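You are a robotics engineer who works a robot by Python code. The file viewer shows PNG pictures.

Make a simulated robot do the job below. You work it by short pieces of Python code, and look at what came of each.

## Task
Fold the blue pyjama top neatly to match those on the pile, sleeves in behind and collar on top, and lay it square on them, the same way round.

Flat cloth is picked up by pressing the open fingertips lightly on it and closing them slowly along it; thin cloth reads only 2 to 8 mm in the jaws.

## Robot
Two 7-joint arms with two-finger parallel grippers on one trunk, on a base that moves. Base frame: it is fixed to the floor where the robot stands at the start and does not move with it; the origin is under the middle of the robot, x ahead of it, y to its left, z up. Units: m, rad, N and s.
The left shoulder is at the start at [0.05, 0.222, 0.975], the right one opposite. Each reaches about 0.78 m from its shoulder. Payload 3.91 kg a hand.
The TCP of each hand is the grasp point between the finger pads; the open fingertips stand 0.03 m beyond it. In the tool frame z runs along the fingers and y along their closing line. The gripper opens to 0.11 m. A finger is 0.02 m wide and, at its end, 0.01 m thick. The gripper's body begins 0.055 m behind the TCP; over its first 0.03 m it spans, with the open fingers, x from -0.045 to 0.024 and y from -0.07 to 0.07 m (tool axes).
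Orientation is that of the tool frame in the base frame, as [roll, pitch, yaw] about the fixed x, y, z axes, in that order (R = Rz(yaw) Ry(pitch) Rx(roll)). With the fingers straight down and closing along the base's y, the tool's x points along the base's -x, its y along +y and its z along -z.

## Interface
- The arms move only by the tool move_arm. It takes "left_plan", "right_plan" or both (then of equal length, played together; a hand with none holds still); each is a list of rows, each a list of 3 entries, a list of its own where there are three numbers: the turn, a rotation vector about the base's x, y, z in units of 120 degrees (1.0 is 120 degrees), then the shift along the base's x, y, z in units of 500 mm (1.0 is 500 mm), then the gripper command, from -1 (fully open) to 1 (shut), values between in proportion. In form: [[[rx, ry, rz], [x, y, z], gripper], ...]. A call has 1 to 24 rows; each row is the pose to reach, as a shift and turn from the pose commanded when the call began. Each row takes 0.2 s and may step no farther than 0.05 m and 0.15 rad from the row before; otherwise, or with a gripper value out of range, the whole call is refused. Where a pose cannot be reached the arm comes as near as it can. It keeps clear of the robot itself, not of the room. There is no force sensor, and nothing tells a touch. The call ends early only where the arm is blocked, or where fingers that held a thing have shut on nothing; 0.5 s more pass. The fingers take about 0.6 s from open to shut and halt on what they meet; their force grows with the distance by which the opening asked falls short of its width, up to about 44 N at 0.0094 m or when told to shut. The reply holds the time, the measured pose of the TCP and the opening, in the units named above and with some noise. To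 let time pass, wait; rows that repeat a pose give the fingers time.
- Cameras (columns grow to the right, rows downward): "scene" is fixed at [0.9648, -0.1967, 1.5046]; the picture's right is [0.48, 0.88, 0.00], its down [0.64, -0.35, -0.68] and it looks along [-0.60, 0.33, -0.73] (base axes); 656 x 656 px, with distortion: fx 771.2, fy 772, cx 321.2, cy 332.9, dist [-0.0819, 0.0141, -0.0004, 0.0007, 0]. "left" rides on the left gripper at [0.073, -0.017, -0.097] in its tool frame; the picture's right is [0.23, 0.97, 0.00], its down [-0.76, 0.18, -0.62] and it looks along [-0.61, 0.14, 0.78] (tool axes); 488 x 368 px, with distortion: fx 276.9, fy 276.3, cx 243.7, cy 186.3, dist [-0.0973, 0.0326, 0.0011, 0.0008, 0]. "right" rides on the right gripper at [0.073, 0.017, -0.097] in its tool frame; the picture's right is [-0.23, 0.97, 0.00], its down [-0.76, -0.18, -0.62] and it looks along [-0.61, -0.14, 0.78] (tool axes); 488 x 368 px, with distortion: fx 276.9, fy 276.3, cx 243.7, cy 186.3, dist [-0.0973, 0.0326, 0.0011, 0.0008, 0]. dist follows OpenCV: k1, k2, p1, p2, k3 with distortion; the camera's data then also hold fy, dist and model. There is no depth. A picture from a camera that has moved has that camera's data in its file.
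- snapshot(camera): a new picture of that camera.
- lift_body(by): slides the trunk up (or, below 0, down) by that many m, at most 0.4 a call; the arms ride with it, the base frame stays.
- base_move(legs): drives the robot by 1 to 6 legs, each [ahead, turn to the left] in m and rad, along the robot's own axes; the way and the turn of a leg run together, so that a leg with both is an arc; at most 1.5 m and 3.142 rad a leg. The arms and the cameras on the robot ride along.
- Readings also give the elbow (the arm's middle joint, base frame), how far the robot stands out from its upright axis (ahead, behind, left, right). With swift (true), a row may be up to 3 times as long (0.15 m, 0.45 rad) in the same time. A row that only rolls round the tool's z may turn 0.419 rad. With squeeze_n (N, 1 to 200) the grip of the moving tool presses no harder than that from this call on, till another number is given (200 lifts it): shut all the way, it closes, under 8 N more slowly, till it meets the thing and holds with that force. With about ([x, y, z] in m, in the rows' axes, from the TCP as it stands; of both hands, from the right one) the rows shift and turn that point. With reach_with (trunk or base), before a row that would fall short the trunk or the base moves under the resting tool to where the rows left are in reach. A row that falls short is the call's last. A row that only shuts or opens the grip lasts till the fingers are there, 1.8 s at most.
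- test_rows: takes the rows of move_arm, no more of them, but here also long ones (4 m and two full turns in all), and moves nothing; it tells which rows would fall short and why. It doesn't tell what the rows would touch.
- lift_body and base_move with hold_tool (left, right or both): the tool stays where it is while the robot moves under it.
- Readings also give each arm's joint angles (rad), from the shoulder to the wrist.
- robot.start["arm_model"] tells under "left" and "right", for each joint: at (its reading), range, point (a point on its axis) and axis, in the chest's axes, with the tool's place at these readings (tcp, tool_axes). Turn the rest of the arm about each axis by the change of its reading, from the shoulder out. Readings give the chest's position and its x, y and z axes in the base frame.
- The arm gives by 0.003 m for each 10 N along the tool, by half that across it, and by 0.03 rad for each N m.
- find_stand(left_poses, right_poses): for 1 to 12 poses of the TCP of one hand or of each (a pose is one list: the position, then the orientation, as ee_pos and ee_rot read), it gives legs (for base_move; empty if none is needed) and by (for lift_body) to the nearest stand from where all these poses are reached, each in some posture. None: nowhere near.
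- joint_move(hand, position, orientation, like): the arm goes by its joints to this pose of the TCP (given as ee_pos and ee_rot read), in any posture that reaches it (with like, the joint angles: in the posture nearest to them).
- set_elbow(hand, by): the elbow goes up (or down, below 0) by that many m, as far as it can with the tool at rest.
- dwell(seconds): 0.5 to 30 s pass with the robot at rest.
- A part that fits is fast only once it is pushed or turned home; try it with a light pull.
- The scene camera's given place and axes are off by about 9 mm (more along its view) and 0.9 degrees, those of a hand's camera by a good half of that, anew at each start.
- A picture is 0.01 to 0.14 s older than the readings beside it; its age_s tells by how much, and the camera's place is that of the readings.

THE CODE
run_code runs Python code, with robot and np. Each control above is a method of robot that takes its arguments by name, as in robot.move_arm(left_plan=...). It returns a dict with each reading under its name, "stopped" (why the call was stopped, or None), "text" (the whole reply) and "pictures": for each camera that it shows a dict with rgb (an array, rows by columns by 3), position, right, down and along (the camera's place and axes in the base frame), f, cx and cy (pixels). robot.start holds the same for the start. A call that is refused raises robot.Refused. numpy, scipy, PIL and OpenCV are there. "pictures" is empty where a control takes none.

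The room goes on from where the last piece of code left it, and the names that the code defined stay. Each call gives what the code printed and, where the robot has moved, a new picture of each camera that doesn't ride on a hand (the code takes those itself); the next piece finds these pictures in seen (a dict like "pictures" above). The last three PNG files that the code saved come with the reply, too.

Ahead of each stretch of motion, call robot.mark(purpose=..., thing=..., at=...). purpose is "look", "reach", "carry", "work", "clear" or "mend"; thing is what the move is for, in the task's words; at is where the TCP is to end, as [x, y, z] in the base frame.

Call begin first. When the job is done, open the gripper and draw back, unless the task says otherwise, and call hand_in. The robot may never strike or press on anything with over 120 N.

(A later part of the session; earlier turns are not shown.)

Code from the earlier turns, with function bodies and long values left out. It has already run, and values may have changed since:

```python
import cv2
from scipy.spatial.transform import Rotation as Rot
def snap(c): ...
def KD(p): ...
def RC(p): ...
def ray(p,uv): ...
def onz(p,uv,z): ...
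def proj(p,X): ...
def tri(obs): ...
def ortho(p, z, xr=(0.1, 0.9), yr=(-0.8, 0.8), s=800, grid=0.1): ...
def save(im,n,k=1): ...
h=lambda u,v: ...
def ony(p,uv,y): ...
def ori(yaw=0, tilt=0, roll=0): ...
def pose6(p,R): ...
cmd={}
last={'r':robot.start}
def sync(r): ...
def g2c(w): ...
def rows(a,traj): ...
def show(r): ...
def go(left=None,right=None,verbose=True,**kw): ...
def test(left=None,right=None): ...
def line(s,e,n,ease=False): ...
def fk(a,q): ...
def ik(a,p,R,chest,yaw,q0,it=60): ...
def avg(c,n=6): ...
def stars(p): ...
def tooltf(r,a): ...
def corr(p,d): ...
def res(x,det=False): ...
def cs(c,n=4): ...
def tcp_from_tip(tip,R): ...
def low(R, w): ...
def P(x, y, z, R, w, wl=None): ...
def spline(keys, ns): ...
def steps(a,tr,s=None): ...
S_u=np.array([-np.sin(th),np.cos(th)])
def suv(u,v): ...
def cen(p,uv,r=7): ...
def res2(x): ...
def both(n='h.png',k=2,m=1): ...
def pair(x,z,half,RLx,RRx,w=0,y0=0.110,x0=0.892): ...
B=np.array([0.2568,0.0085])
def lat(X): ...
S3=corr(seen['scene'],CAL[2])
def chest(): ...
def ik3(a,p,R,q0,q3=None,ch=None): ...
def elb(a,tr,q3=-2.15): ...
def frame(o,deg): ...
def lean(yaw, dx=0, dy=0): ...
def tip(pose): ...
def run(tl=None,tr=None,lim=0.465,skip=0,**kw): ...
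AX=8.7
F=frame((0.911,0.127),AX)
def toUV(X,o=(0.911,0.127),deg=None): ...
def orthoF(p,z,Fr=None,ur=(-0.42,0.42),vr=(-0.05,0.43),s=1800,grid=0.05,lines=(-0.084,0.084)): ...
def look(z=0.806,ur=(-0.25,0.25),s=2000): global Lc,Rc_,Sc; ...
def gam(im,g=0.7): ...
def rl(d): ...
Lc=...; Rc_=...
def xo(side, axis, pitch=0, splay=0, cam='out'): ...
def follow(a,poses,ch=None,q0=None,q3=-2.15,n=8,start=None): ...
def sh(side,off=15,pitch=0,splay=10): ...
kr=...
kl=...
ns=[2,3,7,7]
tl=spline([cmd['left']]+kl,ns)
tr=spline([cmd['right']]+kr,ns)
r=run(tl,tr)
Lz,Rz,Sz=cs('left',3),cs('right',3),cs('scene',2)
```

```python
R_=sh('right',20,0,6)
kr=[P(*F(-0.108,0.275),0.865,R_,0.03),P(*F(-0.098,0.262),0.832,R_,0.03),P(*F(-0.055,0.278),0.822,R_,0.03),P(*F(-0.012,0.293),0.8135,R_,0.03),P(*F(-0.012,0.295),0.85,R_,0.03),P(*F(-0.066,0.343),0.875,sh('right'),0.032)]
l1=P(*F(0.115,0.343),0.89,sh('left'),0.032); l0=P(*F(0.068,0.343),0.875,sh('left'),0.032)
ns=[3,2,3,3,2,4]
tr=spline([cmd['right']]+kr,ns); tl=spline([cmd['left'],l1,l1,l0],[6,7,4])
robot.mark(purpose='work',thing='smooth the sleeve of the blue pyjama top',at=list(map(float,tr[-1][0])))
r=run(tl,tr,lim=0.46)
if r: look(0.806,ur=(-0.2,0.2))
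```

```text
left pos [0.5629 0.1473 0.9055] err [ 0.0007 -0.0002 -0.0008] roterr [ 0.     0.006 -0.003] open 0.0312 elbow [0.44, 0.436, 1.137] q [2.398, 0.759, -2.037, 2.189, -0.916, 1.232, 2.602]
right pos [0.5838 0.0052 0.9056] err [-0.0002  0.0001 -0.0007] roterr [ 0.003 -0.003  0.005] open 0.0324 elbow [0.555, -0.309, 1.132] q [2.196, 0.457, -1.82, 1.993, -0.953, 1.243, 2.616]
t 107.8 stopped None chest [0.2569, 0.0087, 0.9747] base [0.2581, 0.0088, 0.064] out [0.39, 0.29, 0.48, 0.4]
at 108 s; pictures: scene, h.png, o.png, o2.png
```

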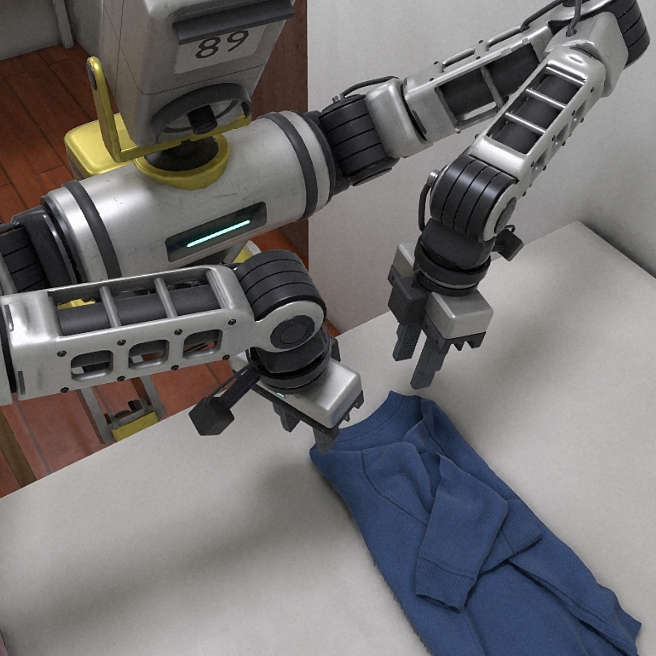

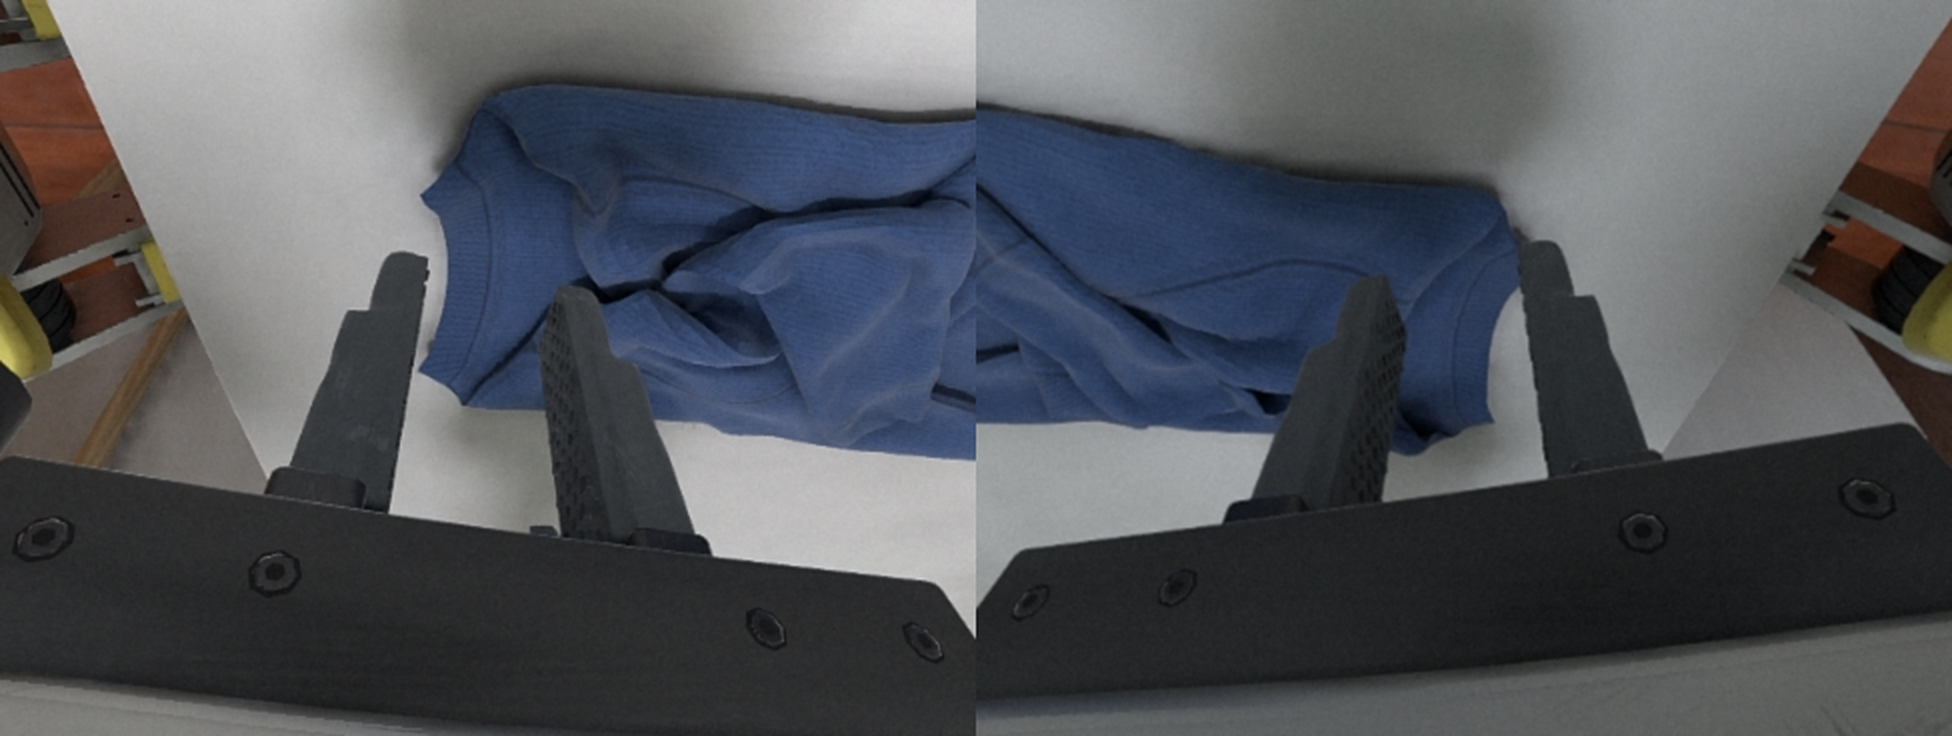

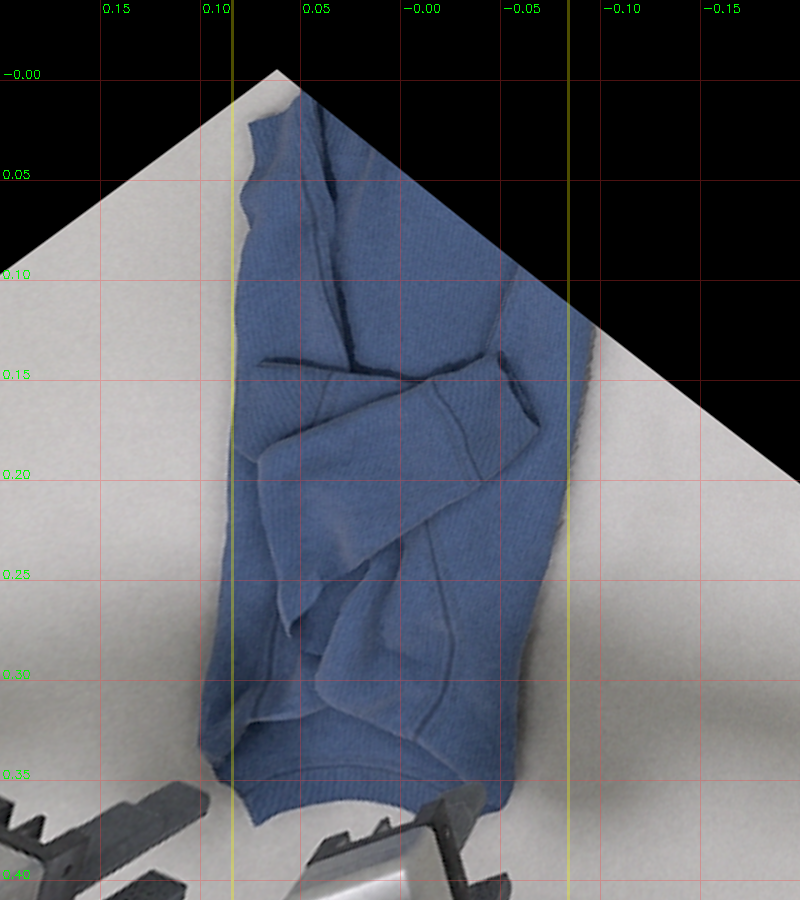

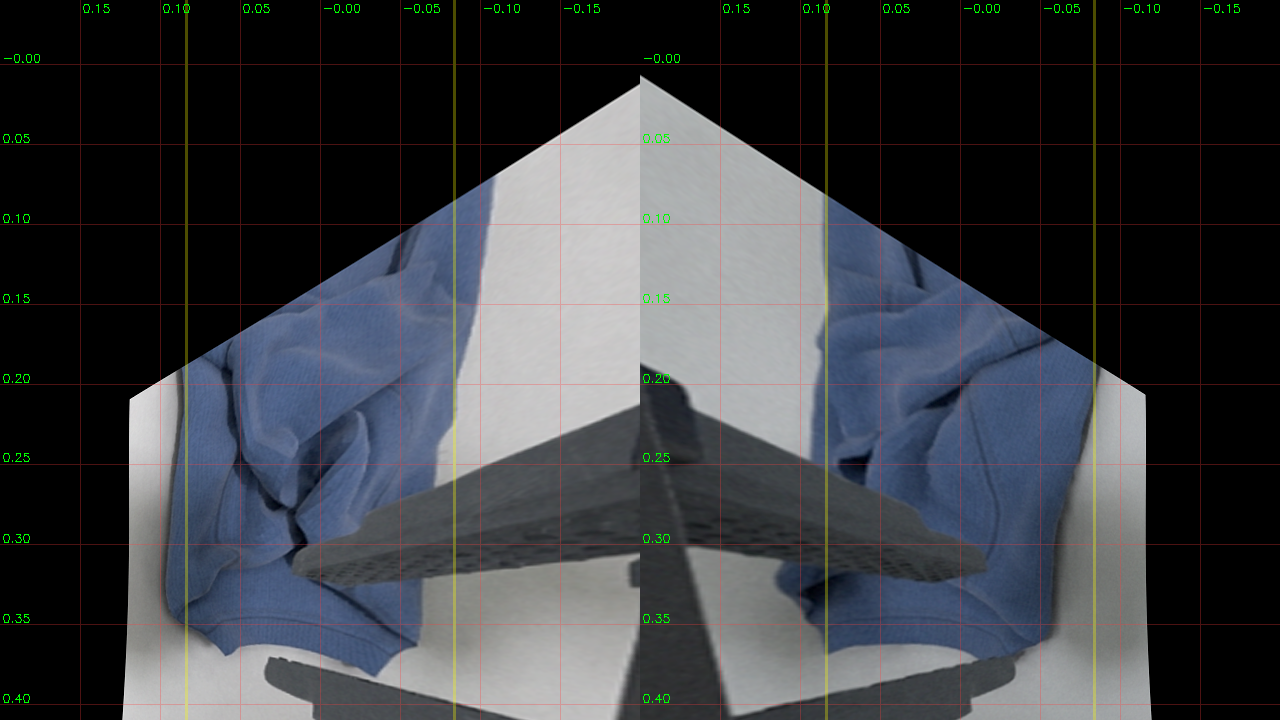

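```python
Lz,Rz=cs('left',3),cs('right',3)
def mark(p,im,k,poses,x0=0,y0=0):
    im=np.ascontiguousarray(im)
    for ps in poses:
        t=tip(ps); R=ps[1]; w=ps[2]
        for sg in (-1,1):
            c=np.array([[-.01,sg*w/2,0],[.01,sg*w/2,0],[.01,sg*(w/2+.01),0],[-.01,sg*(w/2+.01),0]])
            uv=(proj(p,t+R.apply(c))-[x0,y0]+0.5)*k
            cv2.polylines(im,[uv.round().astype(np.int32)],True,(255,255,0),1)
    return im
def zoom(p,x0,x1,y0,y1,k,poses=()):
    im=cv2.resize(gam(p['rgb'][y0:y1,x0:x1]),None,fx=k,fy=k,interpolation=cv2.INTER_CUBIC)
    return mark(p,im,k,poses,x0,y0)
dL=P(*F(0.083,0.343),0.80,sh('left',15),0.032); dR=P(*F(-0.043,0.353),0.80,sh('right',5),0.03)
save(np.hstack([zoom(Lz,190,330,20,160,6,[dL]),zoom(Rz,160,300,50,190,6,[dR])]),'a.png')
save(zoom(Sc,290,460,370,490,7,[dL,dR]),'b.png')
```

```text
at 108 s; pictures: a.png, b.png
```

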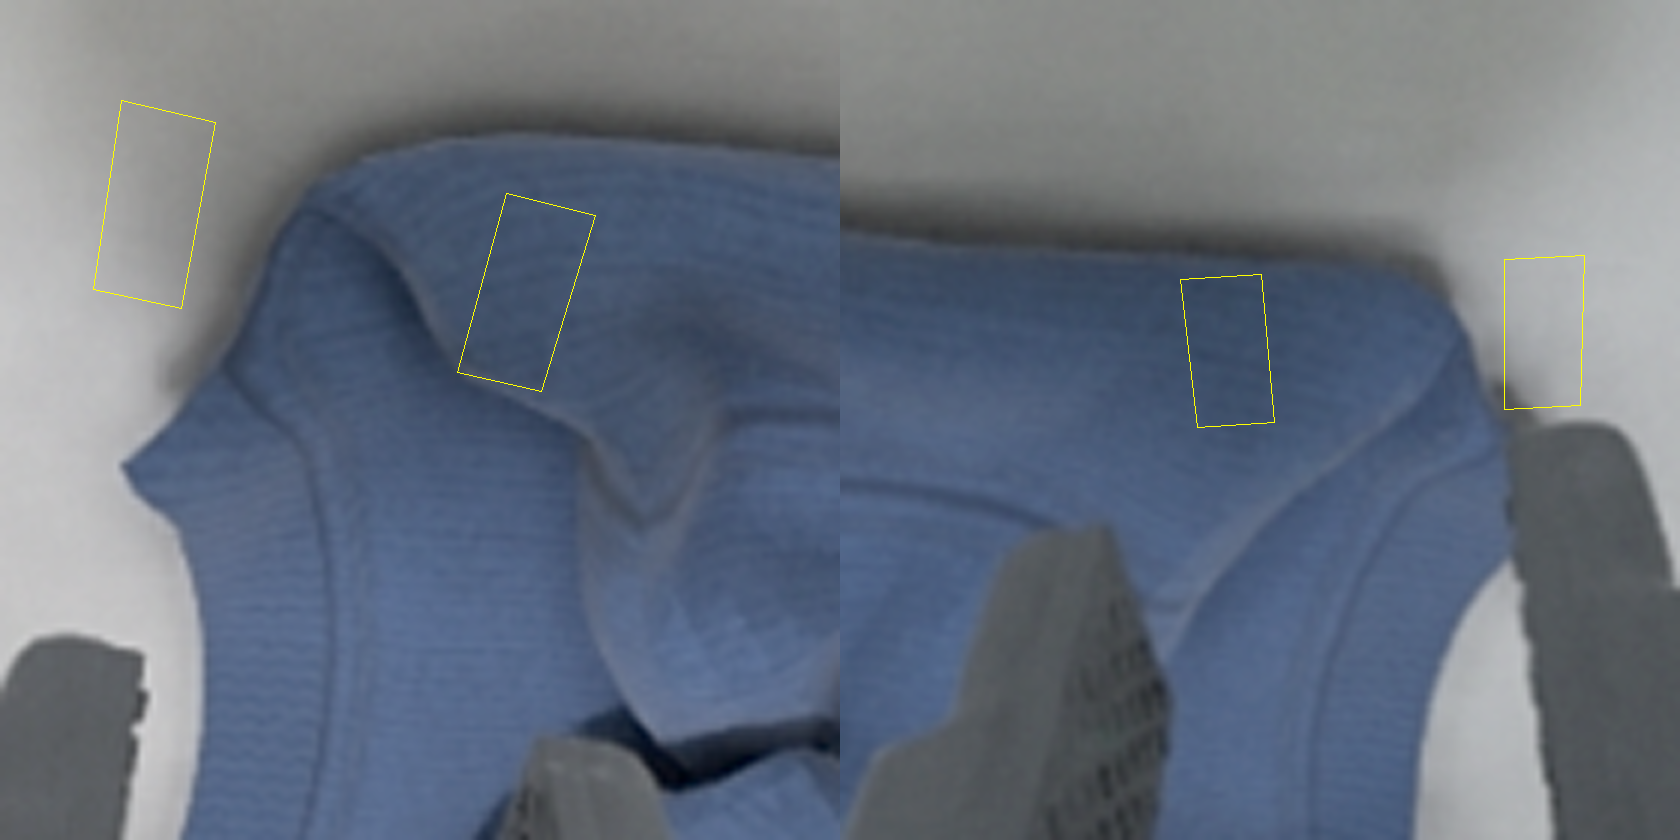

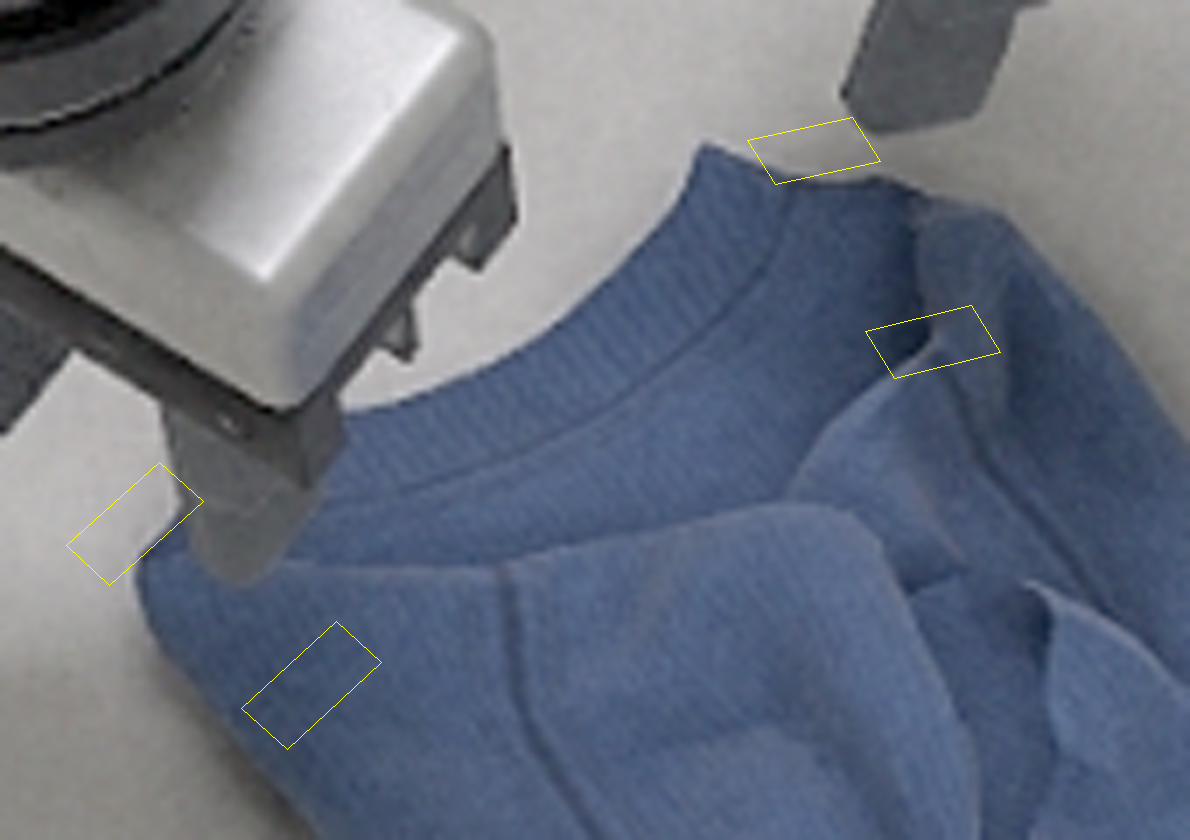

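```python
RL=sh('left',15,4); RR=sh('right',7,4)
gL=F(0.083,0.340); gR=F(-0.043,0.351)
aL,dL,cL=P(*gL,0.82,RL,0.032),P(*gL,0.7995,RL,0.032),P(*F(0.083,0.345),0.7998,RL,0)
aR,dR,cR=P(*gR,0.82,RR,0.031),P(*gR,0.7995,RR,0.031),P(*F(-0.043,0.356),0.7998,RR,0)
tl=spline([cmd['left'],aL,dL],[3,2])+[dL]+line(dL,cL,6); tr=spline([cmd['right'],aR,dR],[3,2])+[dR]+line(dR,cR,6)
robot.mark(purpose='reach',thing='shoulders of the blue pyjama top',at=list(map(float,tr[-1][0])))
r=run(tl,tr)
if r: _=both()
```

```text
left pos [0.5577 0.1617 0.8336] err [ 0.0018 -0.0006  0.0019] roterr [-0.002 -0.007 -0.   ] open 0.0077 elbow [0.444, 0.449, 1.115] q [2.325, 0.812, -2.197, 2.354, -1.223, 1.023, 2.705]
right pos [0.5665 0.0258 0.8342] err [0.0015 0.0007 0.0025] roterr [ 0.006 -0.008  0.004] open 0.0058 elbow [0.567, -0.278, 1.13] q [2.168, 0.347, -1.965, 2.143, -1.208, 0.965, 2.972]
t 116.4 stopped None chest [0.2566, 0.0084, 0.9752] base [0.2581, 0.0087, 0.064] out [0.37, 0.29, 0.5, 0.37]
at 116 s; pictures: scene, h.png
```

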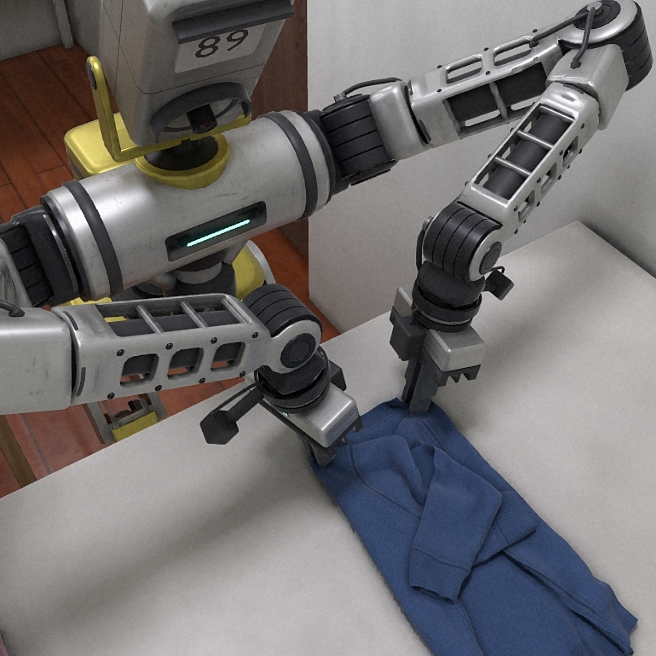

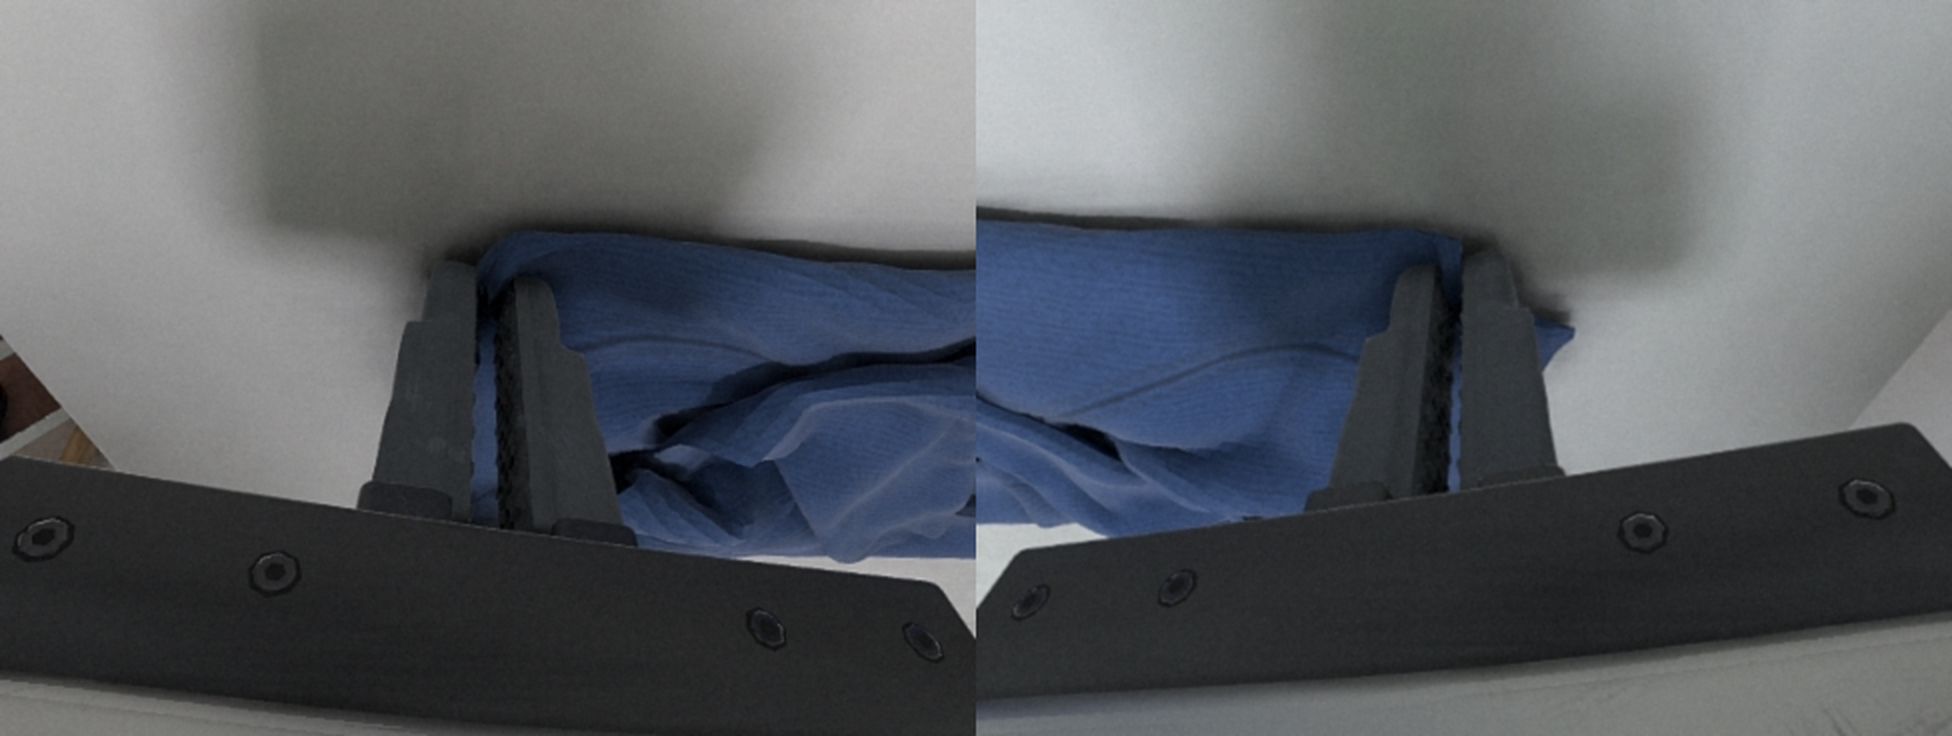

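```python
tL,tR=tip(cmd['left']),tip(cmd['right'])
AX2=4.0; e2=np.array([np.cos(np.radians(AX2)),np.sin(np.radians(AX2))]); n2=np.array([-e2[1],e2[0]])
def hf(s,z,offL,offR,pitch,du=0):
    a=tL[:2]+(s-0.04)*e2+du*n2; b=tR[:2]+(s-0.04)*e2+du*n2
    return P(*a,z,xo('left',AX2-offL,pitch,10),0),P(*b,z,xo('right',AX2+offR,pitch,10),0)
ks=[hf(0.0,0.815,10,20,-3),hf(0.022,0.868,9,18,0),hf(0.08,0.922,5,10,0),hf(0.15,0.94,0,2,0),hf(0.215,0.918,-5,-5,-3),hf(0.268,0.868,-9,-9,-6),hf(0.293,0.830,-11,-11,-8)]
ns=[4,3,3,3,3,3,3]
tl=spline([cmd['left']]+[k[0] for k in ks],ns); tr=spline([cmd['right']]+[k[1] for k in ks],ns)
robot.mark(purpose='work',thing='fold the blue pyjama top in half, collar on top',at=list(map(float,tr[-1][0])))
r=run(tl,tr)
if r:
    AX=AX2; F=frame((tL[:2]+tR[:2])/2+(0.327-0.04)*e2,AX2); FO=F(0,0); print(FO)
    look(0.812,ur=(-0.2,0.2))
```

```text
left pos [0.8127 0.1801 0.8612] err [ 0.0003 -0.0005 -0.0012] roterr [ 0.005 -0.001  0.002] open 0.0031 elbow [0.562, 0.324, 1.065] q [1.923, 0.305, -2.084, 0.923, -0.841, 1.47, 2.265]
right pos [0.8213 0.0435 0.8616] err [-0.0001  0.0009 -0.0008] roterr [-0.005  0.001  0.003] open 0.0029 elbow [0.608, -0.158, 1.039] q [1.813, -0.047, -1.925, 0.611, -0.916, 1.543, 2.379]
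t 121.3 stopped None chest [0.2567, 0.0085, 0.9744] base [0.2581, 0.0087, 0.064] out [0.64, 0.29, 0.37, 0.29]
[0.8478 0.1138]
at 122 s; pictures: scene, h.png, o.png, o2.png
```

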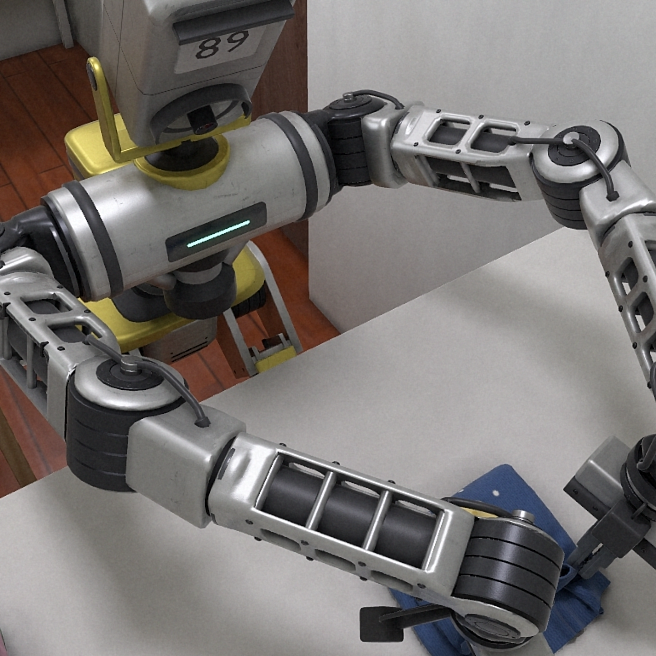

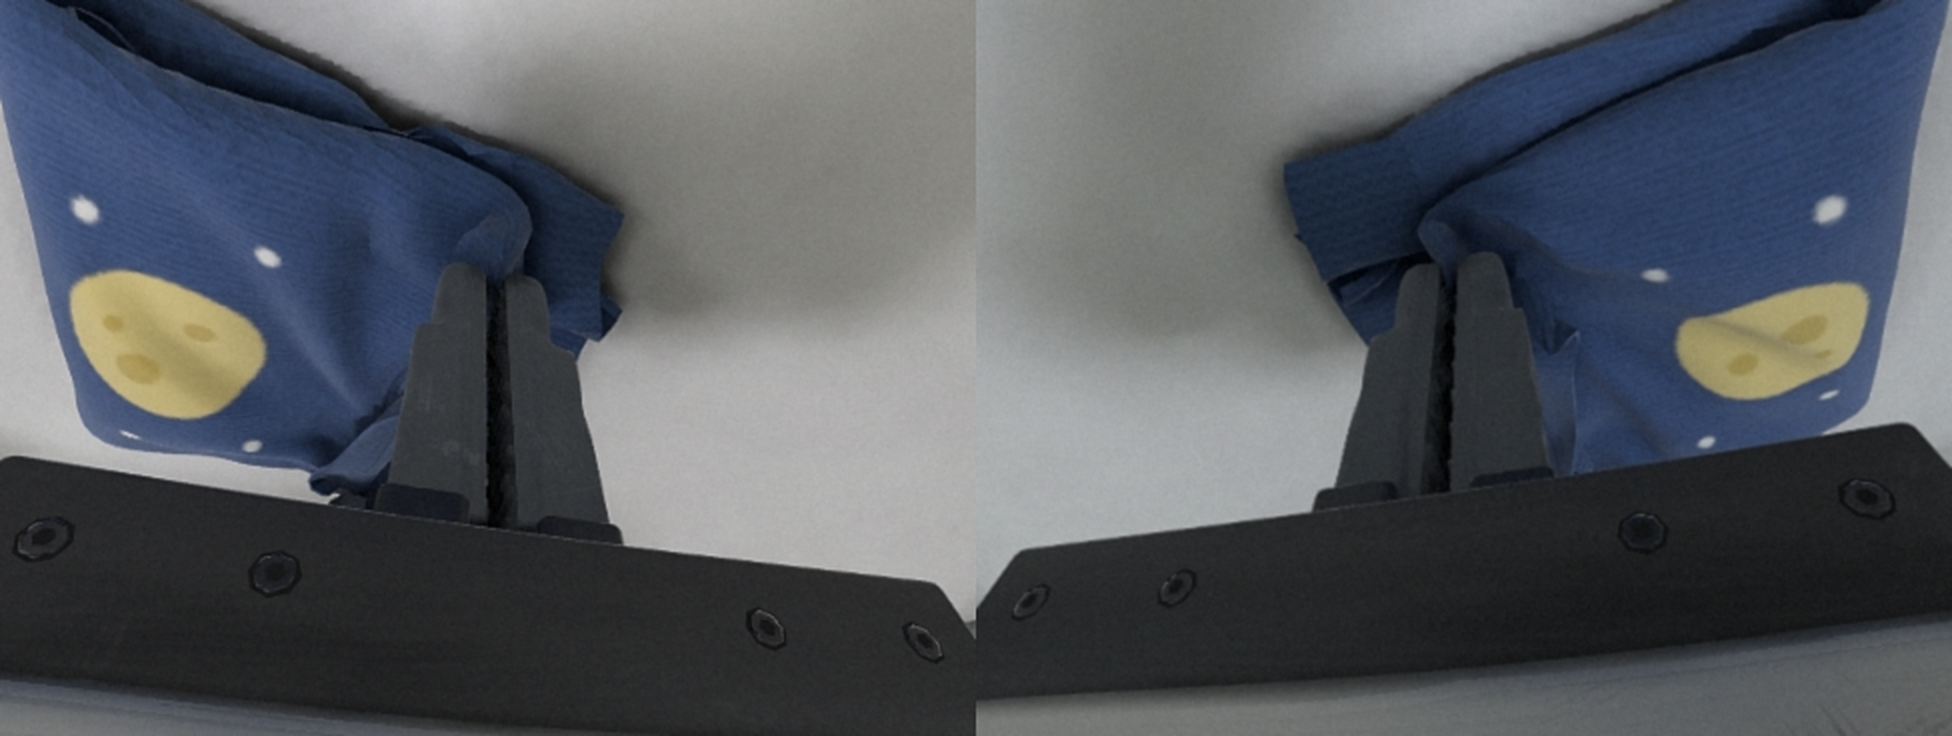

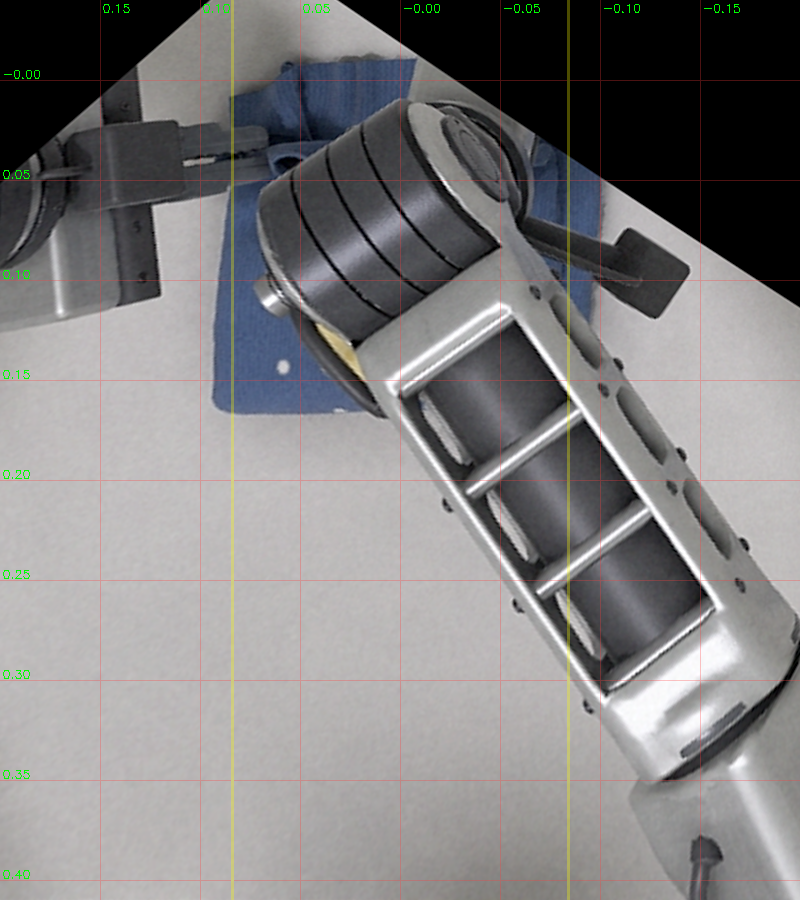

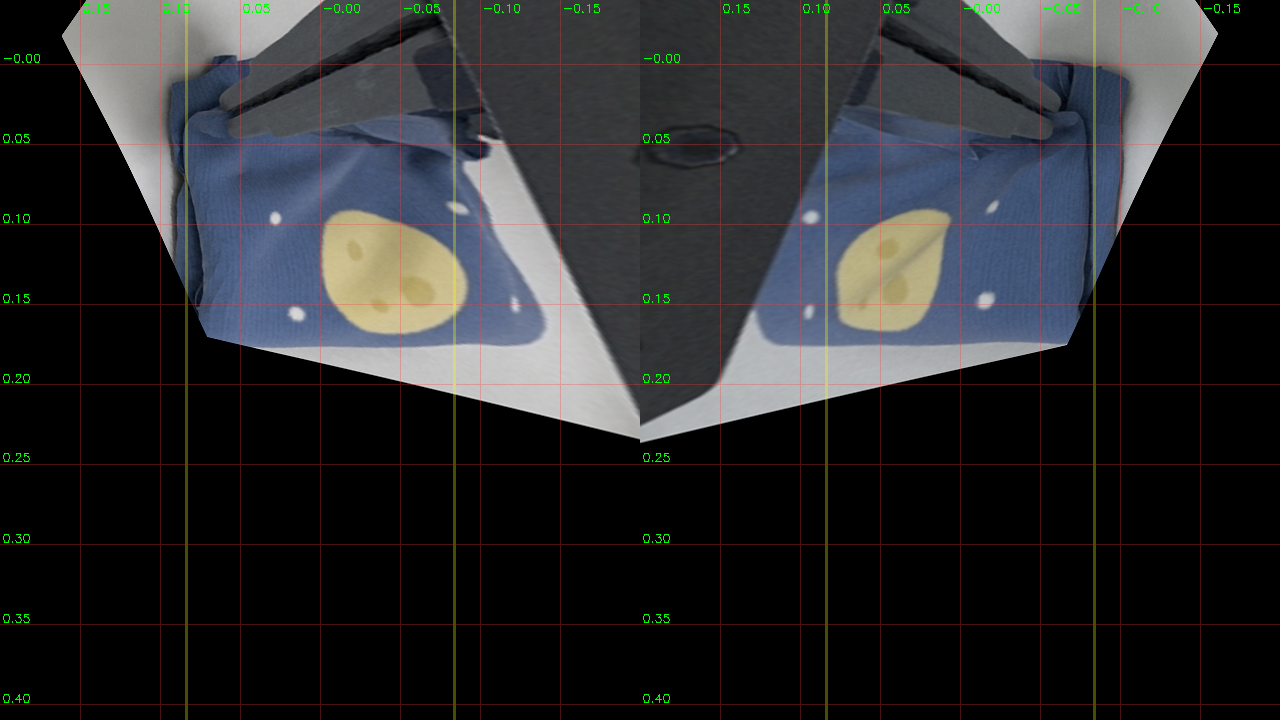

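```python
def hv(v,z,half,off,pitch,w,uc=-0.004,sp=10):
    return P(*F(uc+half,v),z,xo('left',AX-off,pitch,sp),w),P(*F(uc-half,v),z,xo('right',AX+off,pitch,sp),w)
ks=[hv(0.024,0.818,0.064,-11,-5,0),hv(0.012,0.817,0.063,-10,0,0.022),hv(-0.012,0.815,0.058,-8,6,0.024),hv(-0.034,0.814,0.055,-6,12,0.024),hv(-0.036,0.86,0.062,-6,15,0.026),hv(-0.01,0.93,0.10,-3,18,0.03,sp=12)]
ns=[2,2,2,2,2,3]
tl=spline([cmd['left']]+[k[0] for k in ks],ns); tr=spline([cmd['right']]+[k[1] for k in ks],ns)
robot.mark(purpose='clear',thing='shoulders of the blue pyjama top',at=list(map(float,tr[-1][0])))
r=run(tl,tr)
if r: look(0.82,ur=(-0.2,0.2))
```

```text
left pos [0.8415 0.2151 0.9665] err [ 0.0002 -0.0002 -0.0011] roterr [ 0.  0. -0.] open 0.03 elbow [0.517, 0.365, 1.12] q [2.164, 0.461, -2.08, 1.133, -1.009, 1.237, 2.14]
right pos [0.8565 0.004  0.9663] err [ 0.0004 -0.0003 -0.0013] roterr [-0.004  0.001  0.001] open 0.0302 elbow [0.584, -0.226, 1.115] q [2.087, 0.175, -1.965, 0.976, -1.056, 1.264, 2.309]
t 124.7 stopped None chest [0.2571, 0.0085, 0.9751] base [0.2581, 0.0087, 0.064] out [0.64, 0.29, 0.41, 0.33]
at 125 s; pictures: scene, h.png, o.png, o2.png
```

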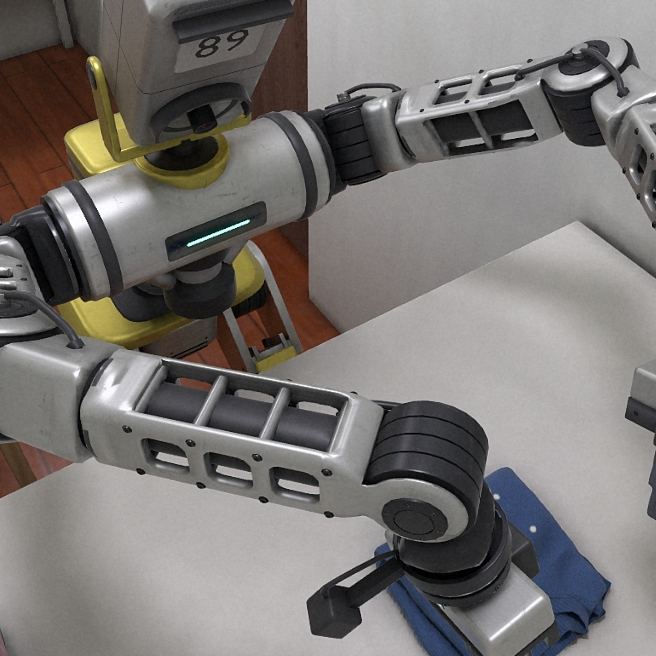

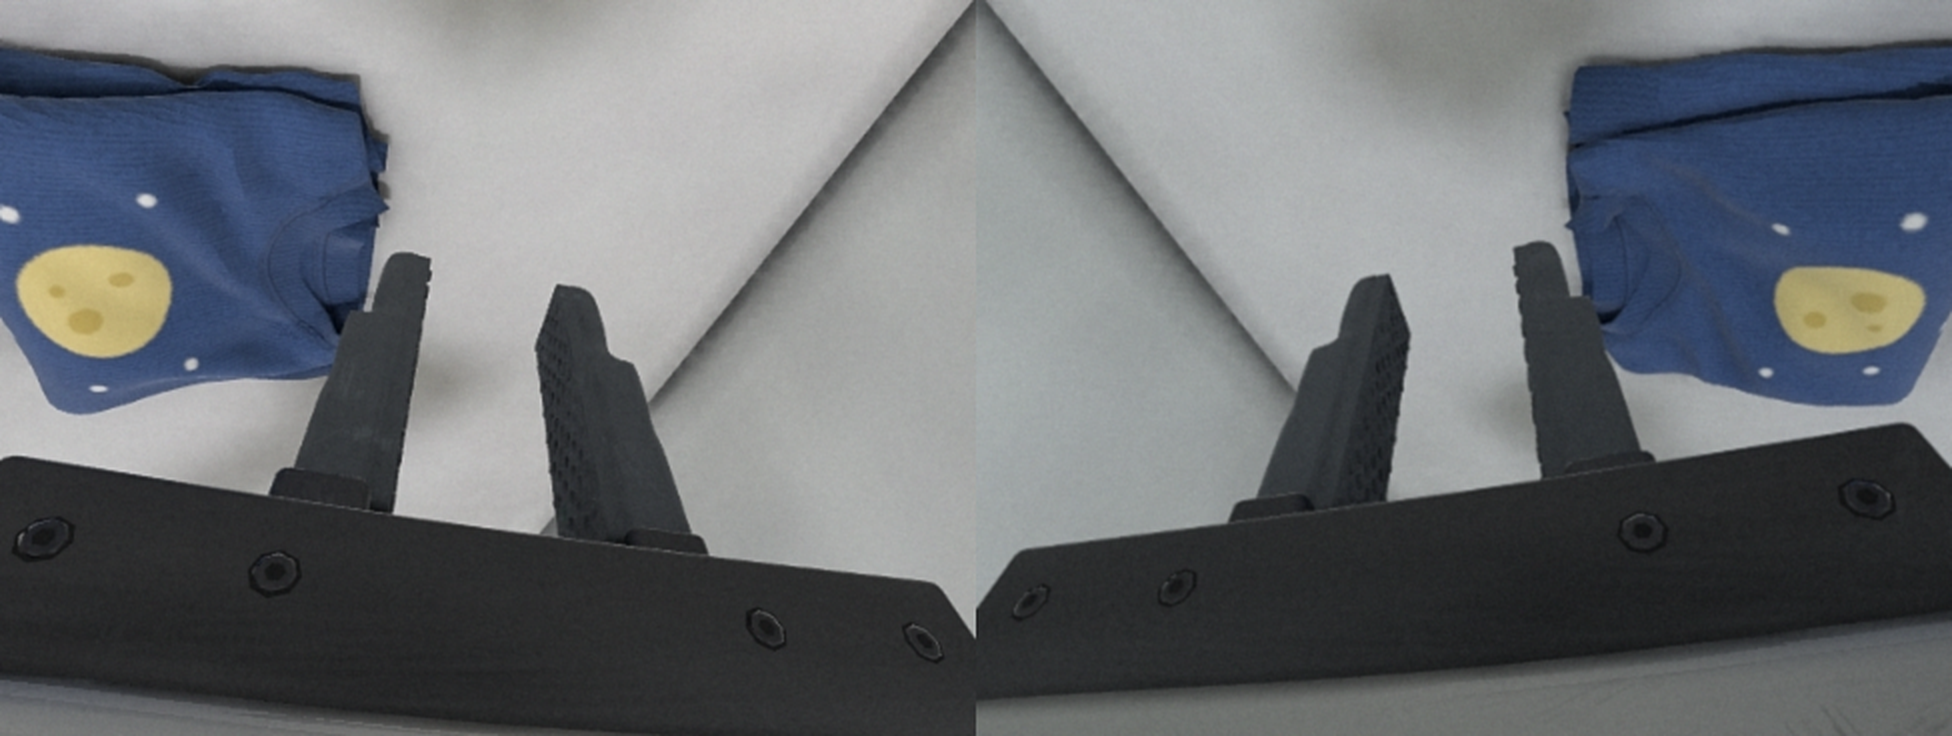

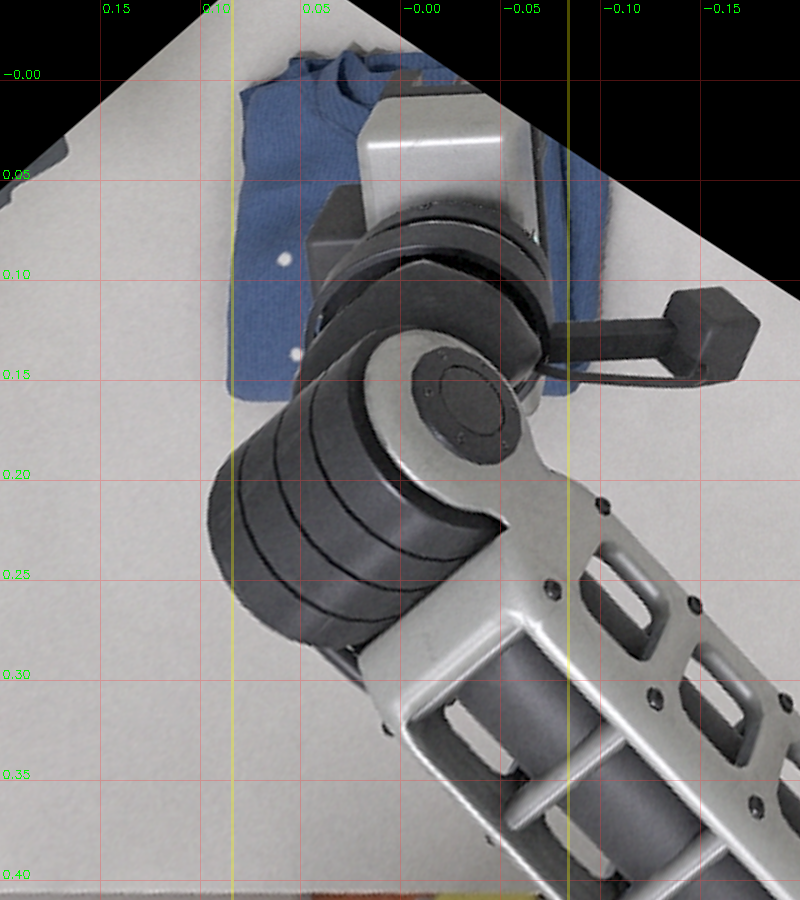

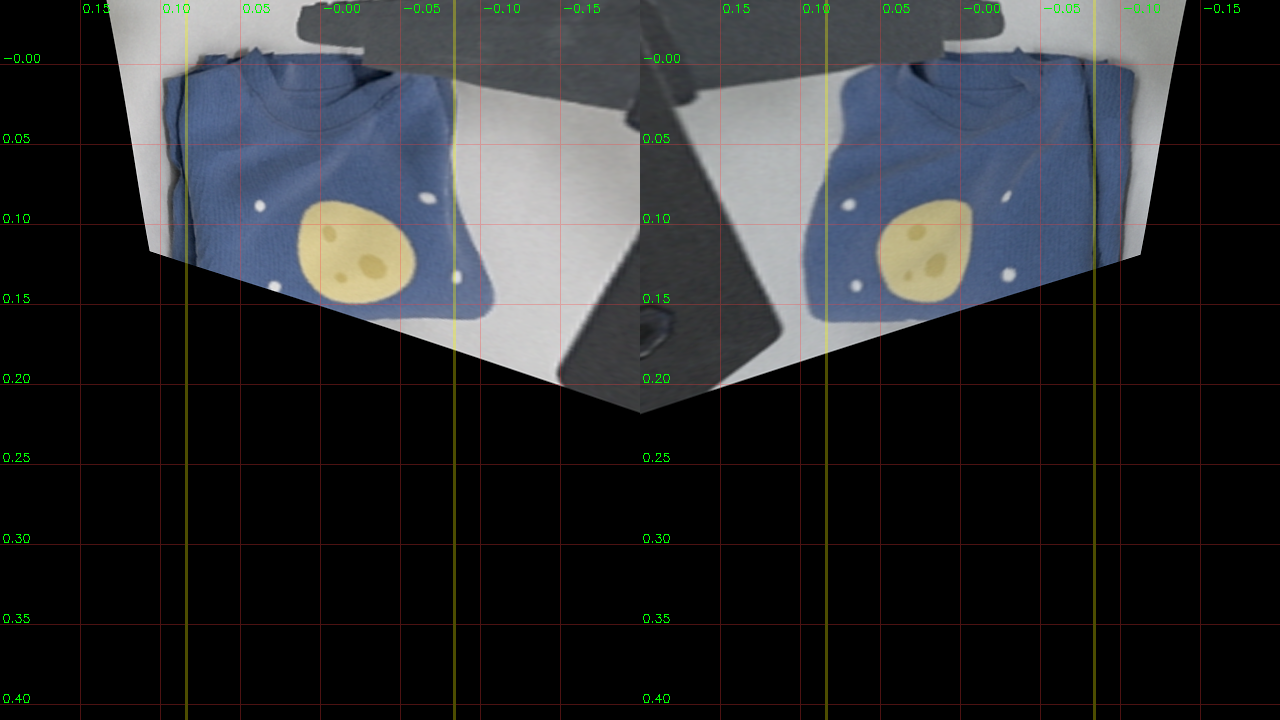

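```python
def UVZ(X): return np.r_[toUV(X,FO,AX)[0],X[2]].round(4)
for nm,l,rr in (('starL-up',(146,201),(1766,372)),('starL-low',(9,214),(1871,371)),('starR-up',(191,364),(1781,229)),('starR-low',(99,388),(1914,221)),('big crater',(86,321),(1868,302)),('mid crater',(121,279),(1814,320)),('small crater',(56,291),(1875,328))):
    X,e=tri([(Lc,h(*l)),(Rc_,h(rr[0]-976,rr[1]))]); print(nm,UVZ(X),e)
Lz,Rz=cs('left',3),cs('right',3)
save(zoom(Lz,0,220,10,220,5),'a.png'); save(zoom(Rz,270,488,10,220,5),'b.png')
```

```text
starL-up [0.0492 0.0848 0.8365] [array([0.2, 0. ]), array([0.1, 0. ])]
starL-low [0.0428 0.1302 0.8388] [array([-0.3,  0.1]), array([-0.3, -0.1])]
starR-up [-0.0437  0.0796  0.8394] [array([ 0.2, -0. ]), array([0.3, 0. ])]
starR-low [-0.0508  0.1211  0.8464] [array([ 0.1, -0. ]), array([0.1, 0. ])]
big crater [-0.0078  0.1168  0.8434] [array([0., 0.]), array([-0.,  0.])]
mid crater [0.0102 0.1004 0.8368] [array([ 0.3, -0. ]), array([0.3, 0.1])]
small crater [0.0088 0.1236 0.8425] [array([ 0.2, -0. ]), array([0.2, 0.1])]
at 125 s; pictures: a.png, b.png
```

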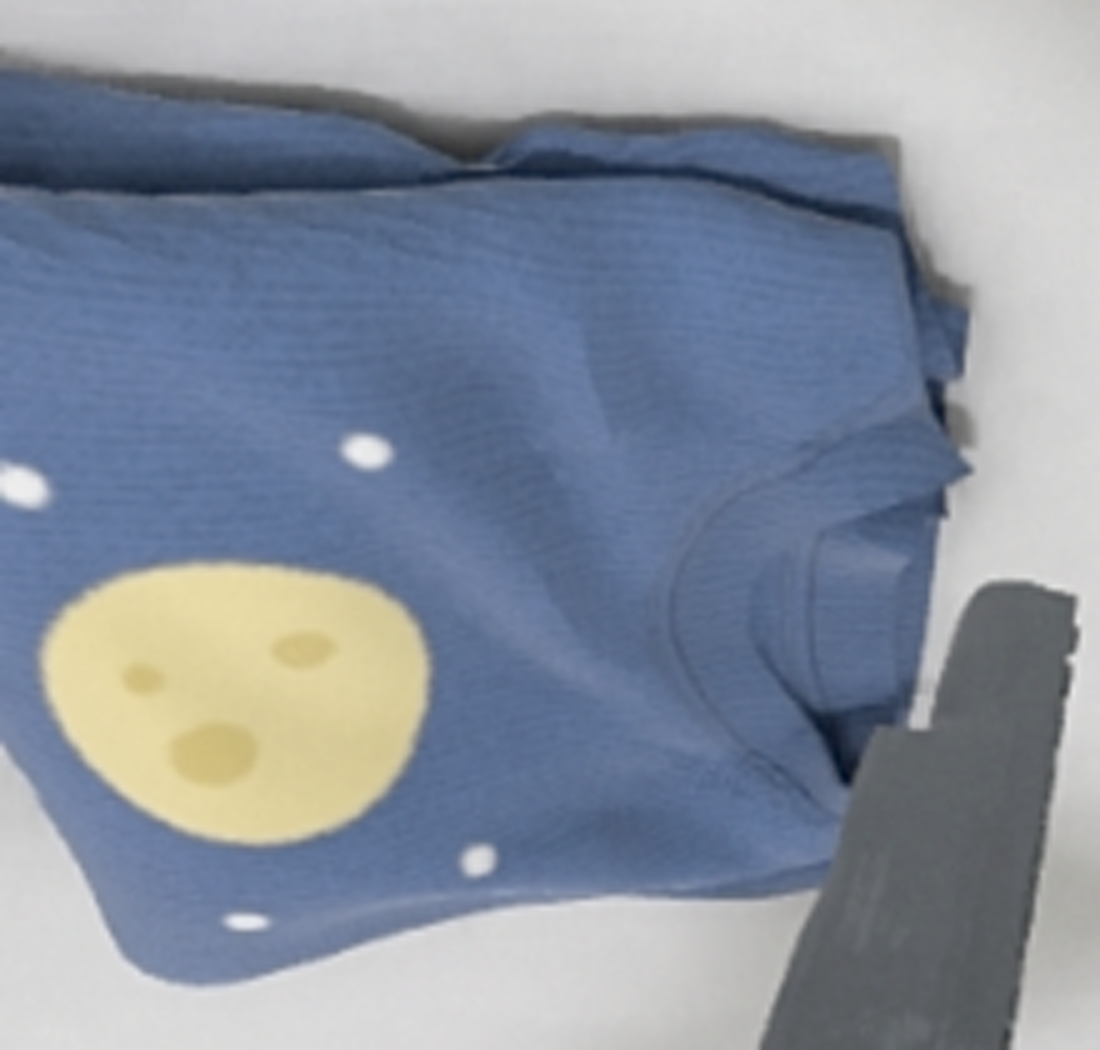

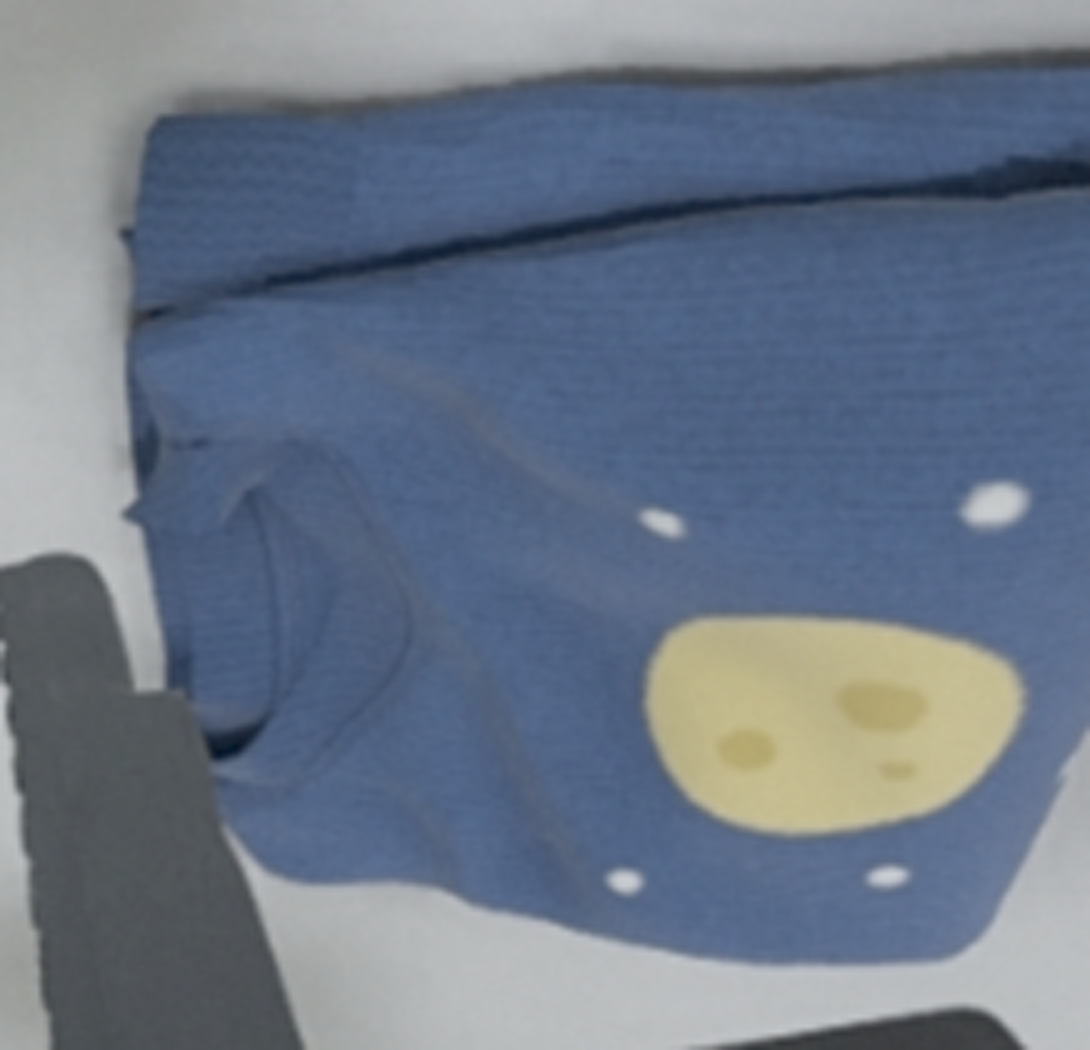

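```python
k1=P(0.79,-0.14,1.03,lean(-178,10,0),0.07); k2=(np.array([0.672,-0.305,1.10]),ori(-90),0.11)
tr=spline([cmd['right'],k1,k2],[11,11])
robot.mark(purpose='look',thing='pile of folded tops',at=list(map(float,tr[-1][0])))
r=run(None,tr)
if r:
    RP=cs('right',5); SP=cs('scene',2)
    save(zoom(RP,120,400,20,260,5),'a.png')
    save(np.hstack([ortho(RP,z,xr=(0.54,0.82),yr=(-0.56,-0.26),s=2600,grid=0.02) for z in (0.80,0.855)]),'o.png')
    save(orthoF(SP,0.82,ur=(-0.15,0.15),vr=(-0.04,0.22),s=3500,grid=0.02),'o2.png')
```

```text
left pos [0.8418 0.2155 0.9664] err [ 0.0005  0.0002 -0.0012] roterr [-0.     0.001 -0.001] open 0.03 elbow [0.517, 0.365, 1.12] q [2.164, 0.459, -2.08, 1.127, -1.007, 1.241, 2.138]
right pos [ 0.6723 -0.3047  1.0991] err [ 0.0003  0.0003 -0.0009] roterr [0.005 0.002 0.003] open 0.1099 elbow [0.44, -0.415, 1.156] q [2.669, 0.846, -2.15, 1.358, -0.965, 2.009, -1.07]
t 129.6 stopped None chest [0.257, 0.0086, 0.9746] base [0.2581, 0.0088, 0.064] out [0.63, 0.29, 0.41, 0.5]
at 130 s; pictures: scene, a.png, o.png, o2.png
```

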